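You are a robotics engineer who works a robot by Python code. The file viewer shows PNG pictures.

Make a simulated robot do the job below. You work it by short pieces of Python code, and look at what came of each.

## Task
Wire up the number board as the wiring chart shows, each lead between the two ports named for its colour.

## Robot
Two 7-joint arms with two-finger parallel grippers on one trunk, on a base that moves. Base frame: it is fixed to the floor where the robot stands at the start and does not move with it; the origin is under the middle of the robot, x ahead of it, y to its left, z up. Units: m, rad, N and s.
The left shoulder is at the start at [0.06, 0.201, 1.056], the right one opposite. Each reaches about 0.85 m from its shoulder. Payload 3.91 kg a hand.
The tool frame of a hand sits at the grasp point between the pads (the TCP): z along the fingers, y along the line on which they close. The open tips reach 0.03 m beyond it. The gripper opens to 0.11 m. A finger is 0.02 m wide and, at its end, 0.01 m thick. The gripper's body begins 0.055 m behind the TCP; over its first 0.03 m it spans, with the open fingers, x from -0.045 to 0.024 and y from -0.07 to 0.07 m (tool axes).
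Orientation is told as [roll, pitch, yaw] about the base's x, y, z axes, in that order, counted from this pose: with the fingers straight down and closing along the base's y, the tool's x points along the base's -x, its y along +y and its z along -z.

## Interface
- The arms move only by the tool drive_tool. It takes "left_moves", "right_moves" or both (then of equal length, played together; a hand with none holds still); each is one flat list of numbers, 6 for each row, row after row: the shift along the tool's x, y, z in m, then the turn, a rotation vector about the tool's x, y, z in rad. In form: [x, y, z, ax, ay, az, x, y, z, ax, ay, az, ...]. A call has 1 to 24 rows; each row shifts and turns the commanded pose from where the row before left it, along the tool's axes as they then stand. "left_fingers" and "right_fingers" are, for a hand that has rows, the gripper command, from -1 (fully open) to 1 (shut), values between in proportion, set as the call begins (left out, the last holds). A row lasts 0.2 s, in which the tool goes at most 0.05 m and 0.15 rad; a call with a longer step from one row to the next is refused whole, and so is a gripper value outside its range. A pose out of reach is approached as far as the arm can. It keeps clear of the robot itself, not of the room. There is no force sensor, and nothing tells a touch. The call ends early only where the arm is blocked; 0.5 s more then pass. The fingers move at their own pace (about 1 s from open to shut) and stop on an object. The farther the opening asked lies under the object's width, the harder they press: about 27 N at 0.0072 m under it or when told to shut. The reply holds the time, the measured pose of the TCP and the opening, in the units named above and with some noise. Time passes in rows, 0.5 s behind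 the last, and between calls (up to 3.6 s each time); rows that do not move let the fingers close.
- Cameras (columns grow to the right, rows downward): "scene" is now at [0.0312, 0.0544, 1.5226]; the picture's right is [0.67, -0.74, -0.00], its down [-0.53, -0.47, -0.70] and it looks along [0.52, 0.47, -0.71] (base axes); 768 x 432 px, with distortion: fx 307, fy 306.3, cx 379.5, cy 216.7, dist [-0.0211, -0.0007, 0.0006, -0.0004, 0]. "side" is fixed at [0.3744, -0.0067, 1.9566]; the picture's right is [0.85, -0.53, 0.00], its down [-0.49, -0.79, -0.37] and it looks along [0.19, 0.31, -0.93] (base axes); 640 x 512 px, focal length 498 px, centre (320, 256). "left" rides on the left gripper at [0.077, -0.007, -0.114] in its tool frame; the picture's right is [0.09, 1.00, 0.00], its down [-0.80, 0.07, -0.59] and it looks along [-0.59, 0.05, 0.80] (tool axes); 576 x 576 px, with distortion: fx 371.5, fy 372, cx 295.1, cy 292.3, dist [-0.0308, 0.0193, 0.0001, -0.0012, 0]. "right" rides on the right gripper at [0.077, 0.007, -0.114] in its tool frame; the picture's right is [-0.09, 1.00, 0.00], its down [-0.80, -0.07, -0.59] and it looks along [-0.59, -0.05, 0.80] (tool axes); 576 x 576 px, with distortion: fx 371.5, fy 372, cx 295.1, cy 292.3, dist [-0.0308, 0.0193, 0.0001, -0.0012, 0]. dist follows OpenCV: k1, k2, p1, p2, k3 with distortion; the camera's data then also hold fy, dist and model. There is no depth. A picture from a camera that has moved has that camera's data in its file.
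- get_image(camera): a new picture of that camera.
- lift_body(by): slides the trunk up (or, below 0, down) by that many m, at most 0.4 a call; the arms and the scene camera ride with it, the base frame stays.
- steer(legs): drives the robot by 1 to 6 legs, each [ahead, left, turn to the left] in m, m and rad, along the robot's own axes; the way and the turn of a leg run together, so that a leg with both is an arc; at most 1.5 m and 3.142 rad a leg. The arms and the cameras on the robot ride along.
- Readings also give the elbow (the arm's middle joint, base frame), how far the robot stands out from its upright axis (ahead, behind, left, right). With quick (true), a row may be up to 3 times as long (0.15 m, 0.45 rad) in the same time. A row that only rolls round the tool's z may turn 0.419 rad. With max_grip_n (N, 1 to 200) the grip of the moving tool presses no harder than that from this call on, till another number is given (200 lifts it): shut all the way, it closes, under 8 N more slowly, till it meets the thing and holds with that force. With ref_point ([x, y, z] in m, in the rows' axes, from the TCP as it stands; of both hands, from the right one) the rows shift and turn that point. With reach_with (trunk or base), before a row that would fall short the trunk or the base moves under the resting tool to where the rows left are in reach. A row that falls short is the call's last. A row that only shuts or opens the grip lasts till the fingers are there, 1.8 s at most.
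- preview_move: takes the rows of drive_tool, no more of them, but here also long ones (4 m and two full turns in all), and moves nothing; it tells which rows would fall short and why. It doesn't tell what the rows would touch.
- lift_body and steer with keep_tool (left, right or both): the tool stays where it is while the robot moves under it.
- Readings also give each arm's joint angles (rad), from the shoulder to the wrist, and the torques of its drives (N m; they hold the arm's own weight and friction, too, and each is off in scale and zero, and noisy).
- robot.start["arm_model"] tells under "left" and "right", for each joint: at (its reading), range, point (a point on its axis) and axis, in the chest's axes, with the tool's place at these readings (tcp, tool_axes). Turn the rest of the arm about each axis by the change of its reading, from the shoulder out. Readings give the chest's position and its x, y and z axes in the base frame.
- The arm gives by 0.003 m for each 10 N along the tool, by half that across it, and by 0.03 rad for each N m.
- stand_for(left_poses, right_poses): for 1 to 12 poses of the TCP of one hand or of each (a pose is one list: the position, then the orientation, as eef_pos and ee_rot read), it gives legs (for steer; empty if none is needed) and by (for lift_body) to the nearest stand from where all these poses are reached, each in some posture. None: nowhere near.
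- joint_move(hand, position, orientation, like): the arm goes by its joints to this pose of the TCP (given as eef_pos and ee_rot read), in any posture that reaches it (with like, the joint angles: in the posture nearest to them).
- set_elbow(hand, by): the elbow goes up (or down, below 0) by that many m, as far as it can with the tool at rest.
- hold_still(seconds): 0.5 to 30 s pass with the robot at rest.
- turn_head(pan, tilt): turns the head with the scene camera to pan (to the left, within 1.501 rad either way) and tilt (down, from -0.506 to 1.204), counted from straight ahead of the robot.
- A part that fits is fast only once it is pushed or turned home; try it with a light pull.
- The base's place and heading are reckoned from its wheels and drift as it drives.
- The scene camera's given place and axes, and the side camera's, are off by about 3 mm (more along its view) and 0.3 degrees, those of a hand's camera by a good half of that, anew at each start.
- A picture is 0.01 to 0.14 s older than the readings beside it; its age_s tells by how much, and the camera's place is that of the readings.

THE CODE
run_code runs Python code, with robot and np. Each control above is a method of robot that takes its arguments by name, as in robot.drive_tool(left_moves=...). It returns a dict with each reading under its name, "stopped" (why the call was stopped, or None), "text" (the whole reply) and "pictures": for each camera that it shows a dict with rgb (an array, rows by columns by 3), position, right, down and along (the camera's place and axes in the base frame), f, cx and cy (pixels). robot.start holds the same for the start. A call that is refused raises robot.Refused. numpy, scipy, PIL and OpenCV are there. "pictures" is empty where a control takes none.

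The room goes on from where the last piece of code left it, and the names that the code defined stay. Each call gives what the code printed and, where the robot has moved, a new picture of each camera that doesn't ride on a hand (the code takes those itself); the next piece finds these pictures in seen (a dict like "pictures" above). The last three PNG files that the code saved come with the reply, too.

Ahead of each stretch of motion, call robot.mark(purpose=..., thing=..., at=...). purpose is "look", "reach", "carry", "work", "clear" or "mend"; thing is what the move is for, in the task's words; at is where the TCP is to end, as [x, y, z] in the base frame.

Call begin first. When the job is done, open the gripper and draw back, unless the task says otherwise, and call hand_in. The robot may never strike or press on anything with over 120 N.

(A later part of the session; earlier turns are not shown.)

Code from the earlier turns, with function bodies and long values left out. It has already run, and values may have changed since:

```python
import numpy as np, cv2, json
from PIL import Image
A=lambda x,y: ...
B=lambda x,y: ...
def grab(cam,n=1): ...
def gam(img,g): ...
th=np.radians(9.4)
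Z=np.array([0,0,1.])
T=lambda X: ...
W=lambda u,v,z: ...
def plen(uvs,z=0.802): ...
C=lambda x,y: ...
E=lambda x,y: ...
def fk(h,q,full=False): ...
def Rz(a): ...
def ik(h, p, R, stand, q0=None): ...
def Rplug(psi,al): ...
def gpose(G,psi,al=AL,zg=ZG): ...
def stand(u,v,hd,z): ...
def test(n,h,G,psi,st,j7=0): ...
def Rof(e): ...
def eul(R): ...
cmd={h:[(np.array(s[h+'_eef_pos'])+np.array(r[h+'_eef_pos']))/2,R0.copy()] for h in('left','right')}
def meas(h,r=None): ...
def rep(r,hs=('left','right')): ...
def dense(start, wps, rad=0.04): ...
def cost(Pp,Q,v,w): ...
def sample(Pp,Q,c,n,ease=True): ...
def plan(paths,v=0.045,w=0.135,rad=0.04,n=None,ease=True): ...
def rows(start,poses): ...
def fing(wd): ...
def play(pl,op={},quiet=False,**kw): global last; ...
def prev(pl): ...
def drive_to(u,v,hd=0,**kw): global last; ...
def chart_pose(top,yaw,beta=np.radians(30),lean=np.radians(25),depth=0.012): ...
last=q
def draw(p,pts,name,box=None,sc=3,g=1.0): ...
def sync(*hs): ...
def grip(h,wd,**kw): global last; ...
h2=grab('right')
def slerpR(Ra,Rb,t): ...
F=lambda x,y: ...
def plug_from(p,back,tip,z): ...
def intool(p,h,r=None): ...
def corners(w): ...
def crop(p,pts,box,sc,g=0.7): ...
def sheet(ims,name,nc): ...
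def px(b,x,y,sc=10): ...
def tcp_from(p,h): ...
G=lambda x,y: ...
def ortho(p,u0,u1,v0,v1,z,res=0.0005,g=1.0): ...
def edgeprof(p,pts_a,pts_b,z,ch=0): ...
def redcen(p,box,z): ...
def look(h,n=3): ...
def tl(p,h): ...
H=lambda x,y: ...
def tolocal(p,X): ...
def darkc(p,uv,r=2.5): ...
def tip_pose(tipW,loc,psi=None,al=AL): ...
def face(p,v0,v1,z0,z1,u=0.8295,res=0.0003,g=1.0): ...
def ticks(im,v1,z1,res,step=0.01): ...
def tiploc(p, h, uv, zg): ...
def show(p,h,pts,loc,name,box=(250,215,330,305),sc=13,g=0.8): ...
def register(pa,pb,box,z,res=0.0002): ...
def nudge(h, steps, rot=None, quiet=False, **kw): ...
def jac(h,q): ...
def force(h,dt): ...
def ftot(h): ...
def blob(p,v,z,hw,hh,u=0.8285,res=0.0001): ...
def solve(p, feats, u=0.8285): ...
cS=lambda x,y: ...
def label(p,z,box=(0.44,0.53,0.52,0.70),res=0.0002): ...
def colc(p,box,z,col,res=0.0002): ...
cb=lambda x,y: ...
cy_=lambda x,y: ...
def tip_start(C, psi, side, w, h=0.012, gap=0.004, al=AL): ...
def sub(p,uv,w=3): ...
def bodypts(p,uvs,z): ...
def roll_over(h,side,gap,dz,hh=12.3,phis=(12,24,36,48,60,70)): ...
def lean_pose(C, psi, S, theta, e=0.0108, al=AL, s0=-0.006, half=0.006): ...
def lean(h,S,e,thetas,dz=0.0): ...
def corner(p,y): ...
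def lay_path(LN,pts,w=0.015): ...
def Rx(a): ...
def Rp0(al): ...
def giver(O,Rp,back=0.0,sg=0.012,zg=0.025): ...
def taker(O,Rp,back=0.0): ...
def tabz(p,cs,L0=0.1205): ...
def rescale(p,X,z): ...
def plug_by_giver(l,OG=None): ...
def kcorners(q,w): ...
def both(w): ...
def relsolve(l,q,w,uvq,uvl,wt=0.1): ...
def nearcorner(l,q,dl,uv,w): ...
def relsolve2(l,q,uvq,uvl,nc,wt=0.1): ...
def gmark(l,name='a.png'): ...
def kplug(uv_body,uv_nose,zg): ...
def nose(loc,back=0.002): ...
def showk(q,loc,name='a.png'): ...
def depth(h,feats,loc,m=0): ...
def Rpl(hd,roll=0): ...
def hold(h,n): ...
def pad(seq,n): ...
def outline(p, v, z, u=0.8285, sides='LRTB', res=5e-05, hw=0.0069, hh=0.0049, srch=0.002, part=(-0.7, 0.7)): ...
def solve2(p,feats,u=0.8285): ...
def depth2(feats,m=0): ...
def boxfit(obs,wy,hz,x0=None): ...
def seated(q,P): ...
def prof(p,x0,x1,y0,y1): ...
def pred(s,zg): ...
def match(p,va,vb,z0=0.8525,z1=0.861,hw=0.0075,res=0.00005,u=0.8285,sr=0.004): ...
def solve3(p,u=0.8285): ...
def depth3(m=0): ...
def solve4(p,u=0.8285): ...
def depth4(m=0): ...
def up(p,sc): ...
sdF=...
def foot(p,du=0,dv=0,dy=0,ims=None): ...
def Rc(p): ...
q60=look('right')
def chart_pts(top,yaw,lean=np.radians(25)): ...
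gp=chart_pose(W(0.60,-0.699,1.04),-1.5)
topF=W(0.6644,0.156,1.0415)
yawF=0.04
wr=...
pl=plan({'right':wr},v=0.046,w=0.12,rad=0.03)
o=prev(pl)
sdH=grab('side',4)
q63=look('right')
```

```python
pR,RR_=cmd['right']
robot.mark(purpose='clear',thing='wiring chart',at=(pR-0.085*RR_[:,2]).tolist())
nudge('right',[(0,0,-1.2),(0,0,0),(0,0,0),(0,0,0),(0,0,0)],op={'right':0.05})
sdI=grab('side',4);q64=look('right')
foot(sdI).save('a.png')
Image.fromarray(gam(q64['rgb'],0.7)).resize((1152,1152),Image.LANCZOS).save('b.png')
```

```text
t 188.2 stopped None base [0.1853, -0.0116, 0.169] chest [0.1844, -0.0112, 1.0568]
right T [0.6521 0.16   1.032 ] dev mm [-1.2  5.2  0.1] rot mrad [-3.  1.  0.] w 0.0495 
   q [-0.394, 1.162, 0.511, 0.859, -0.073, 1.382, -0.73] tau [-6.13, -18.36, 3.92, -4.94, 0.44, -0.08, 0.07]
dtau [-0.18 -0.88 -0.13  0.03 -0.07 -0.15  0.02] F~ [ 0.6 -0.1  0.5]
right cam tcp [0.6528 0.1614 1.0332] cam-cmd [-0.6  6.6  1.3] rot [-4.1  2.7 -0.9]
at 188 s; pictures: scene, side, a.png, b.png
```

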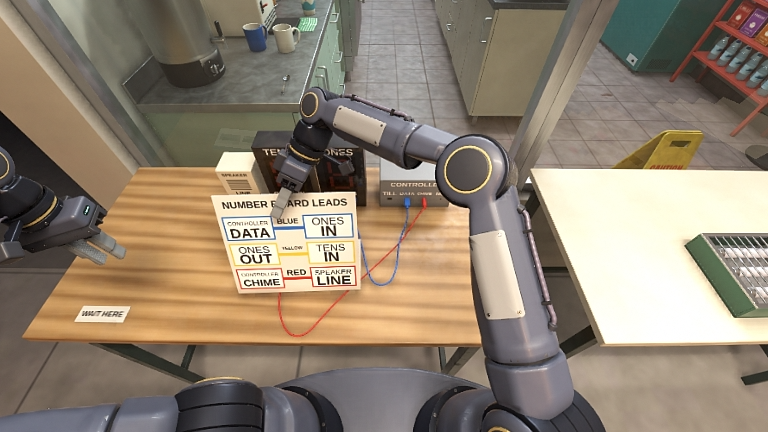

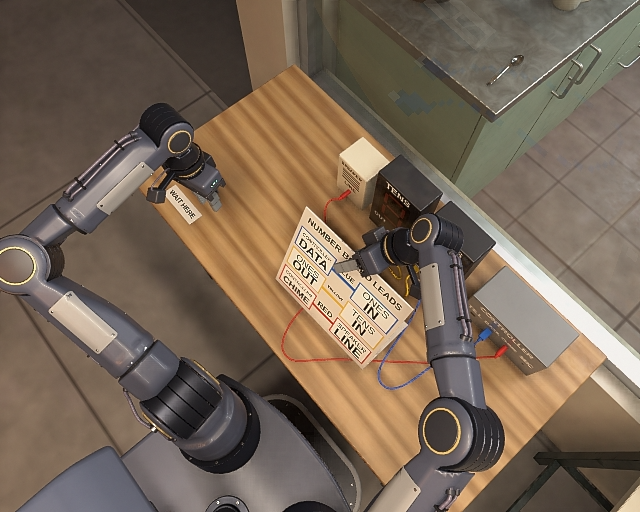

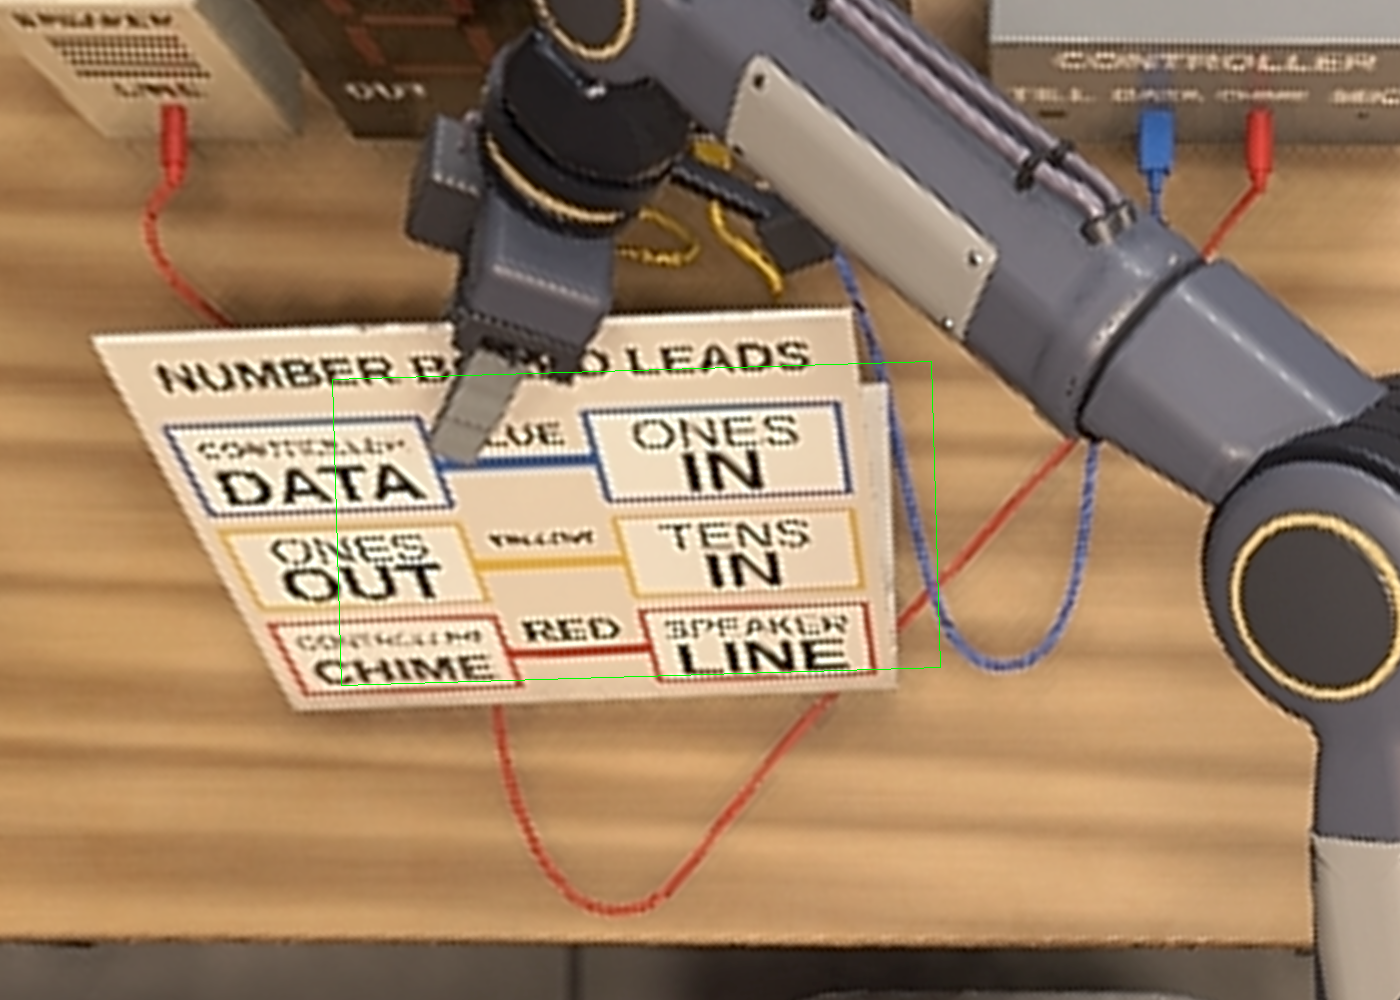

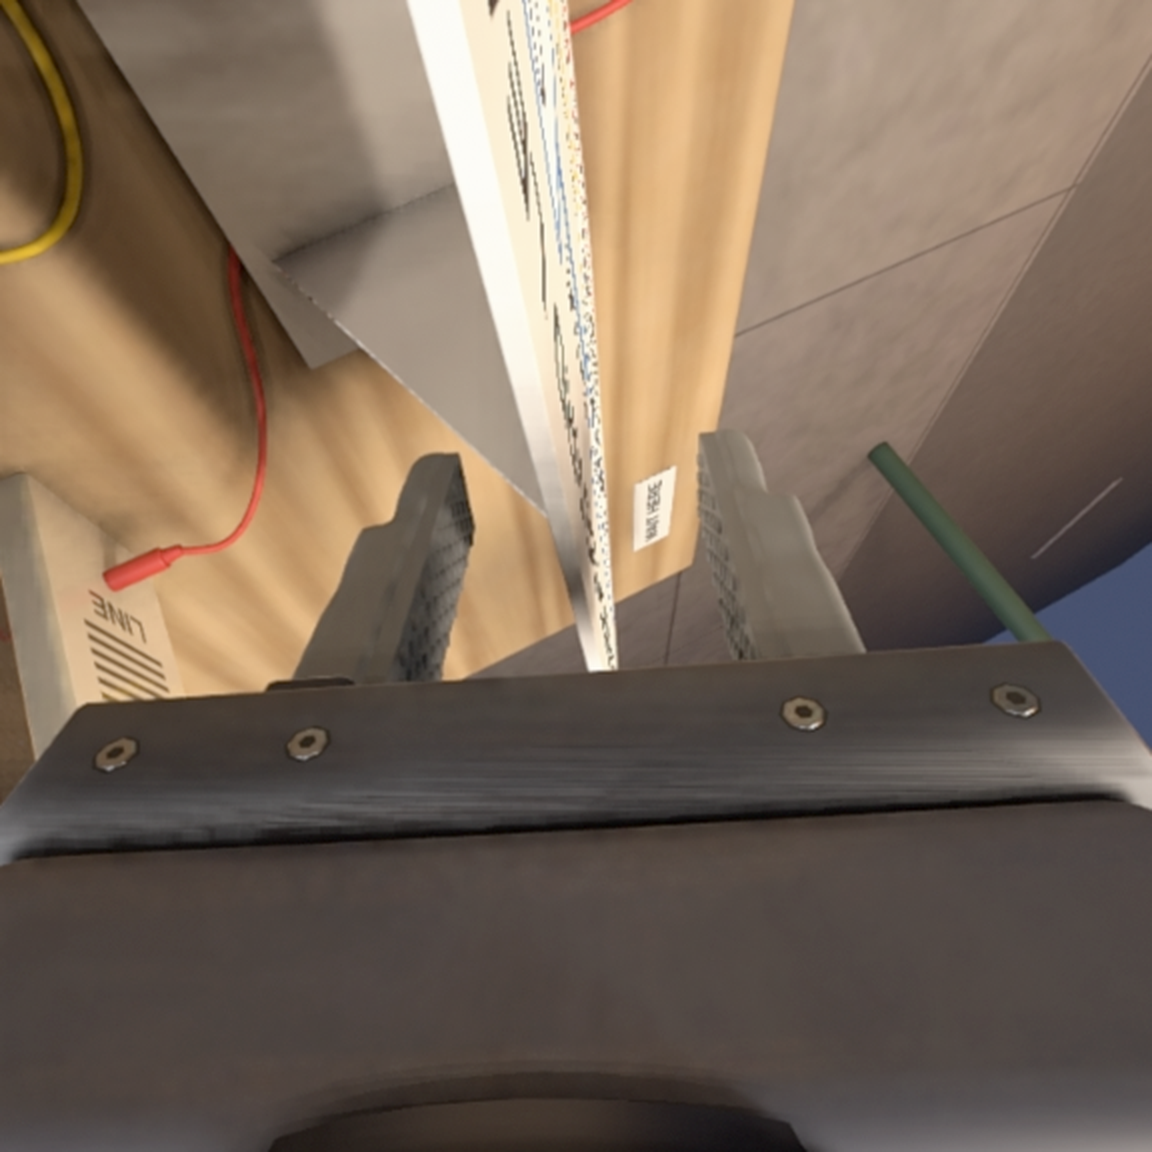

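```python
pR,RR_=cmd['right']
restR=(W(0.56,-0.24,1.13),Rplug(th+np.radians(30),np.radians(8)))
wr=[(pR-0.085*RR_[:,2],RR_),(W(0.65,0.0,1.13),slerpR(RR_,restR[1],0.3)),restR]
pl=plan({'right':wr},v=0.04,w=0.13,rad=0.02)
o=prev(pl)
if 'every row' in o['text']:
    robot.mark(purpose='clear',thing='wiring chart',at=restR[0].tolist())
    play(pl)
    sdJ=grab('side',5);scJ=grab('scene',4);q65=look('right');l42=look('left')
    foot(sdJ).save('a.png')
    sheet([Image.fromarray(gam(q65['rgb'],0.8)).resize((900,900),Image.LANCZOS),Image.fromarray(gam(l42['rgb'],0.9)).resize((900,900),Image.LANCZOS)],'b.png',2)
    a=face(sdF,-0.26,0.42,0.76,0.90,u=0.8285,res=0.0004,g=0.8);b=face(sdJ,-0.26,0.42,0.76,0.90,u=0.8285,res=0.0004,g=0.8)
    Image.fromarray(np.vstack([a,b])).save('c.png')
```

```text
13 rows: every row is in reach
t 191.8 stopped None base [0.1853, -0.0116, 0.169] chest [0.1841, -0.0117, 1.0571]
right T [ 0.5566 -0.2368  1.1292] dev mm [-3.4  3.2 -0.8] rot mrad [ 4. -4.  6.] w 0.0495 
   q [-0.042, -0.005, 0.243, 1.824, -0.312, 1.288, -0.18] tau [-2.71, -5.24, 2.2, -6.26, -0.12, -0.22, 0.08]
right cam tcp [ 0.5601 -0.238   1.1286] cam-cmd [ 0.1  2.  -1.4] rot [ 1.6 -7.5  4.7]
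left cam tcp [0.5073 0.4495 1.0635] cam-cmd [-2.3 -8.   3.5] rot [ 4.4 -2.4  2.6]
at 192 s; pictures: scene, side, a.png, b.png, c.png
```

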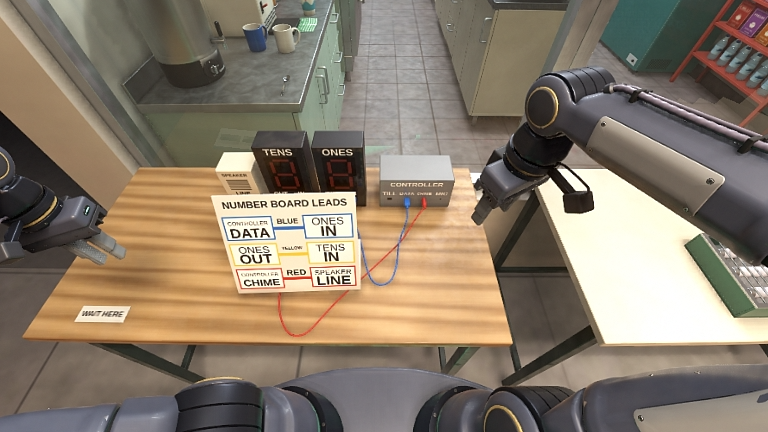

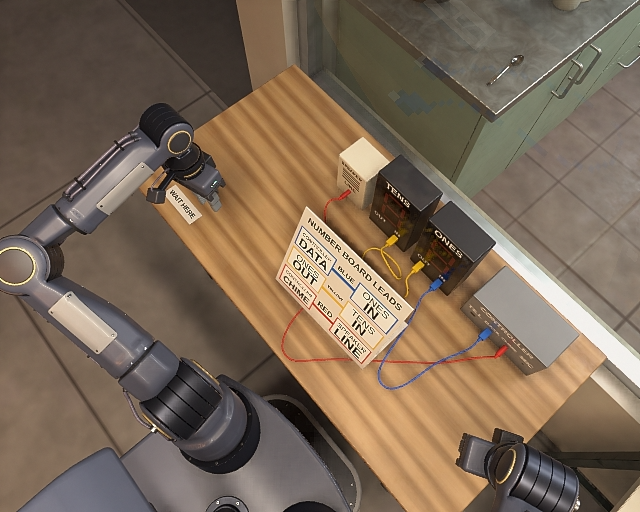

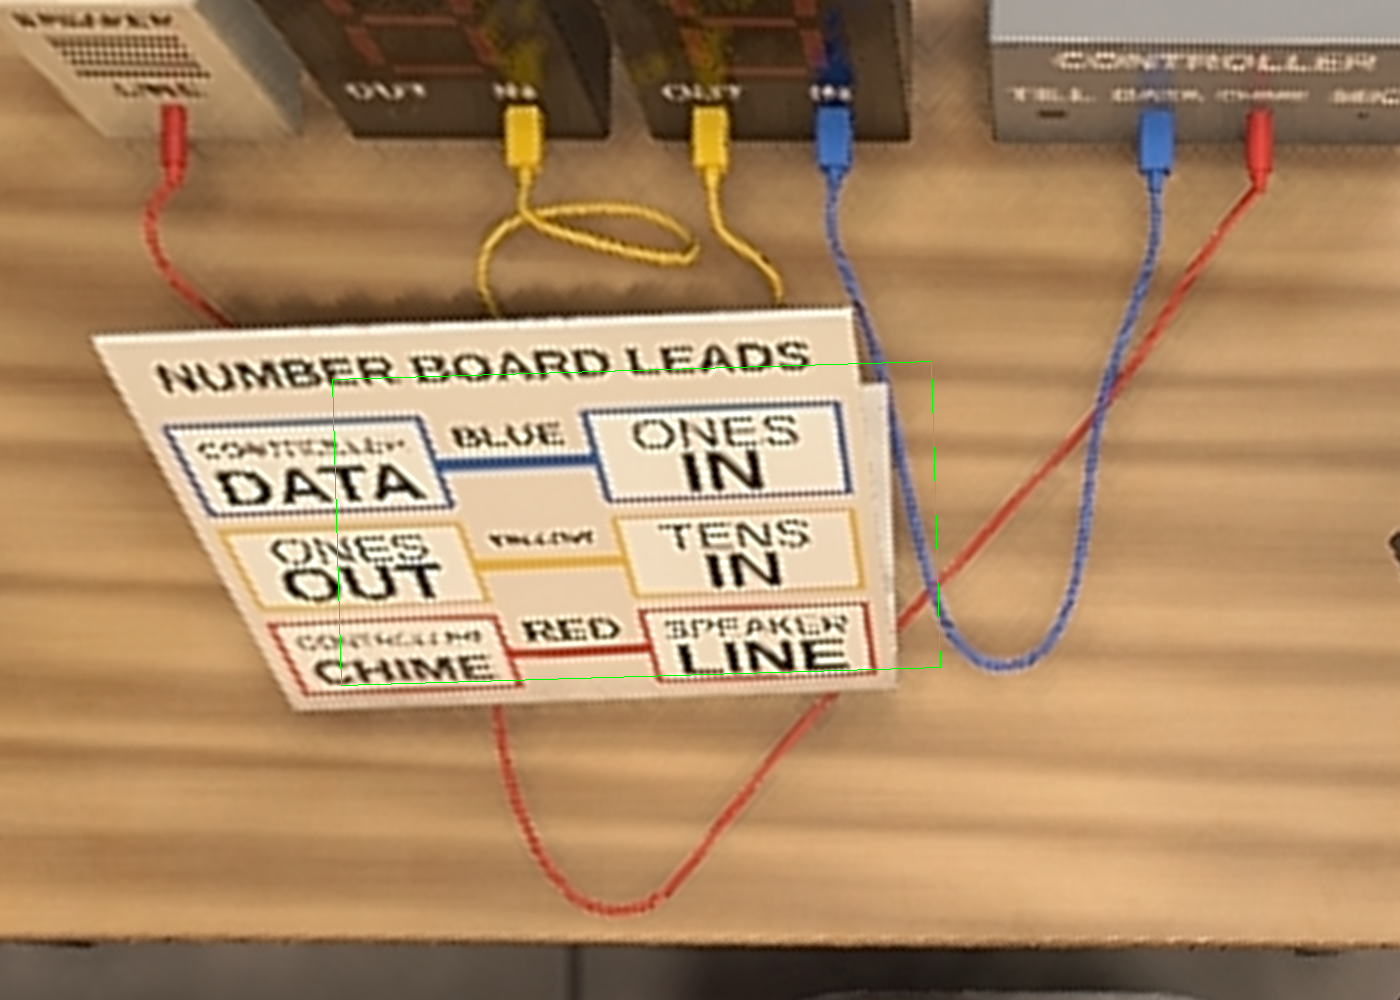

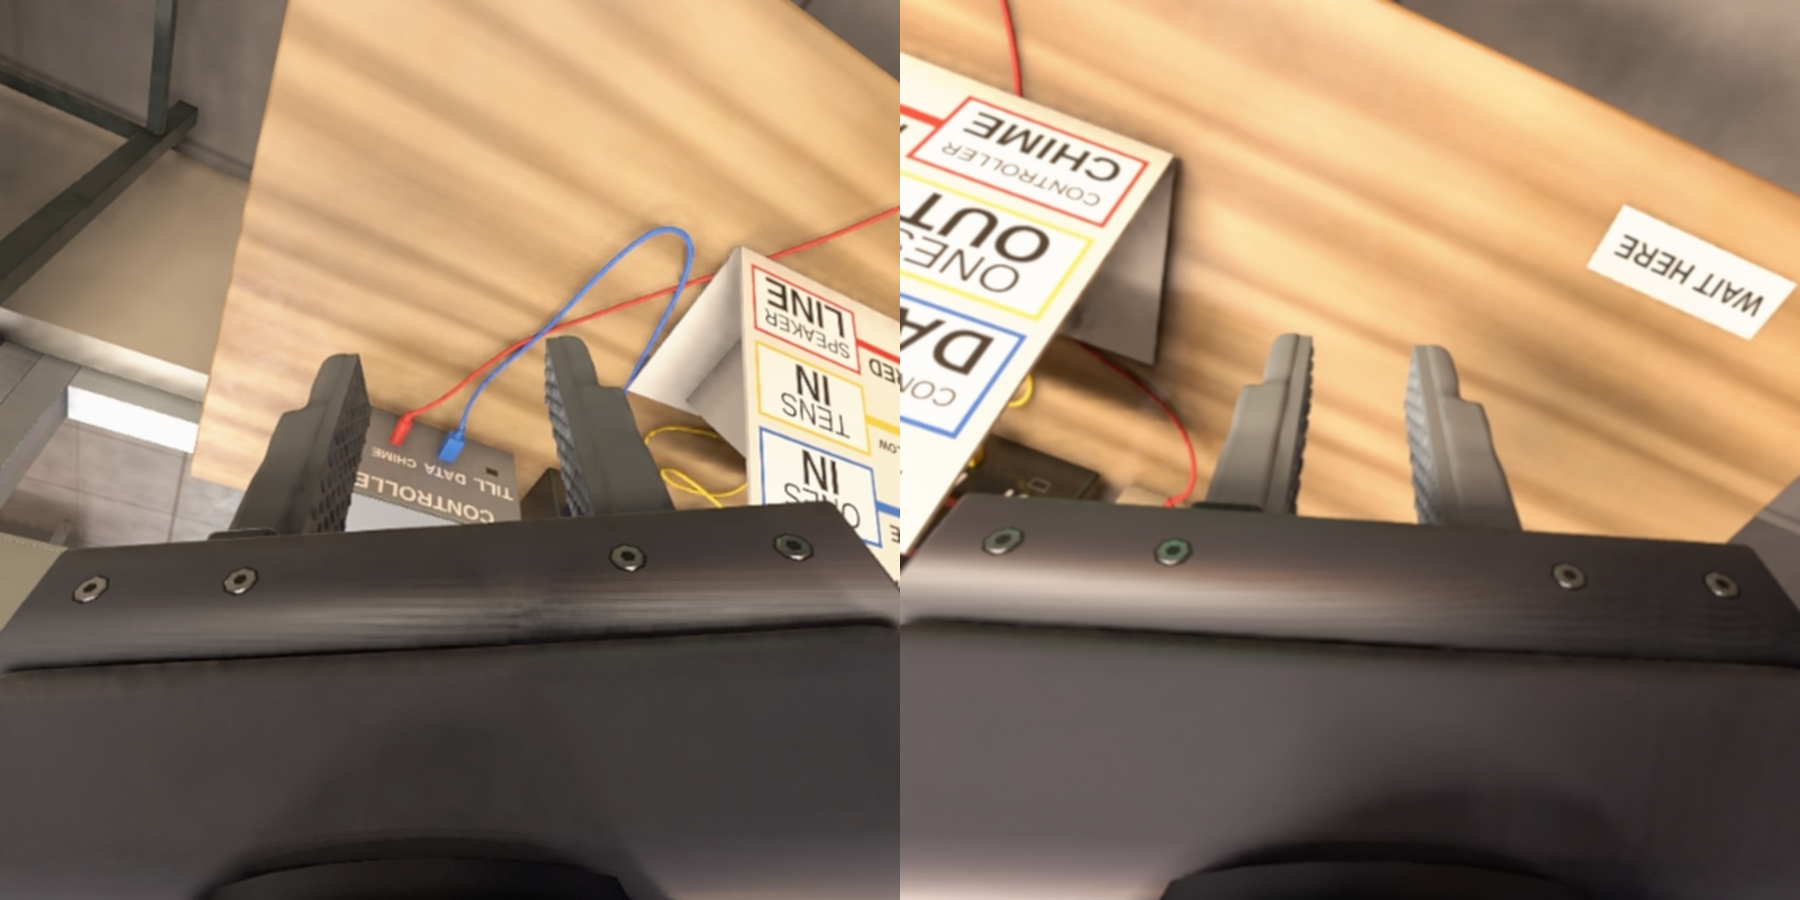

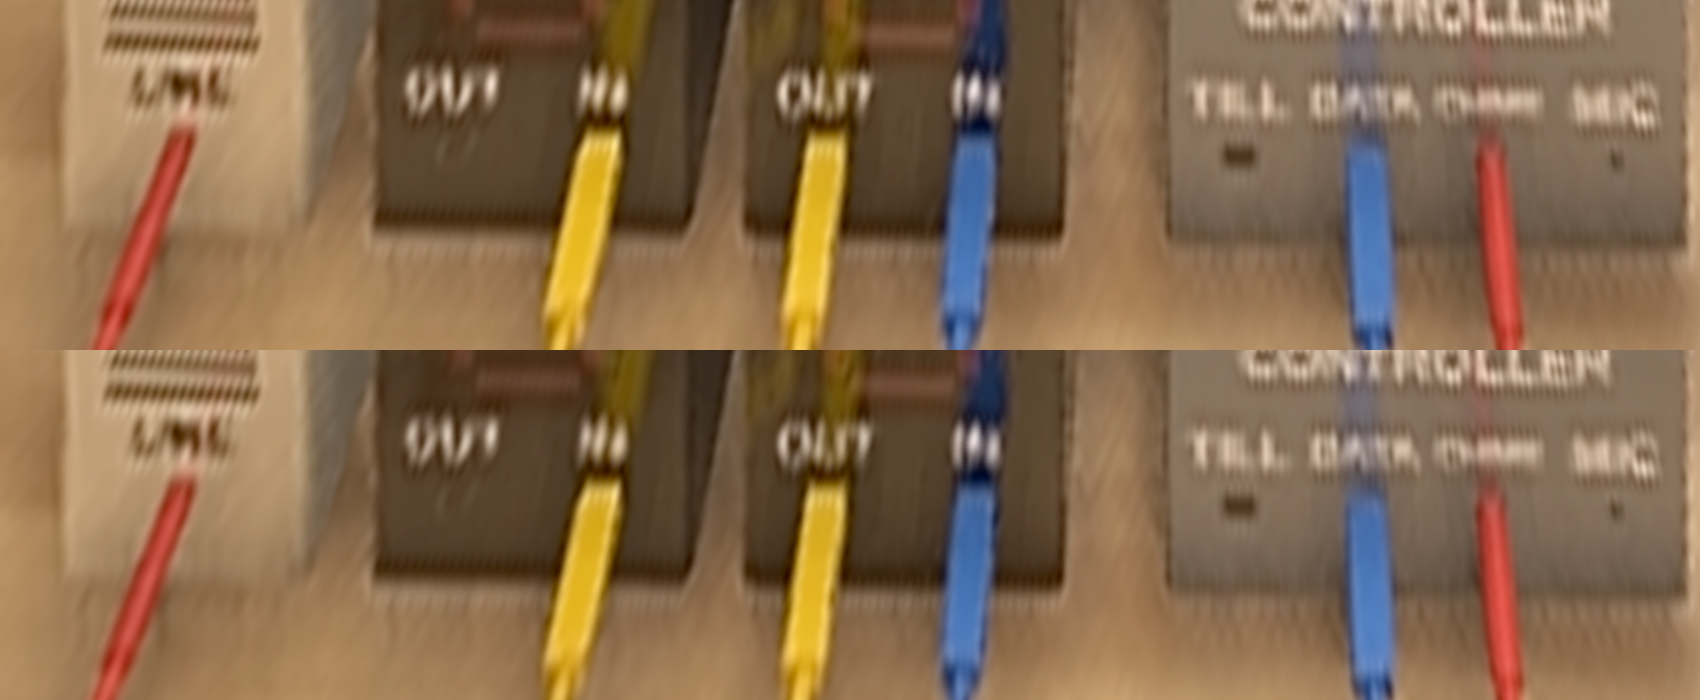

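Request:
hand_in()

```text
Handed in.
```

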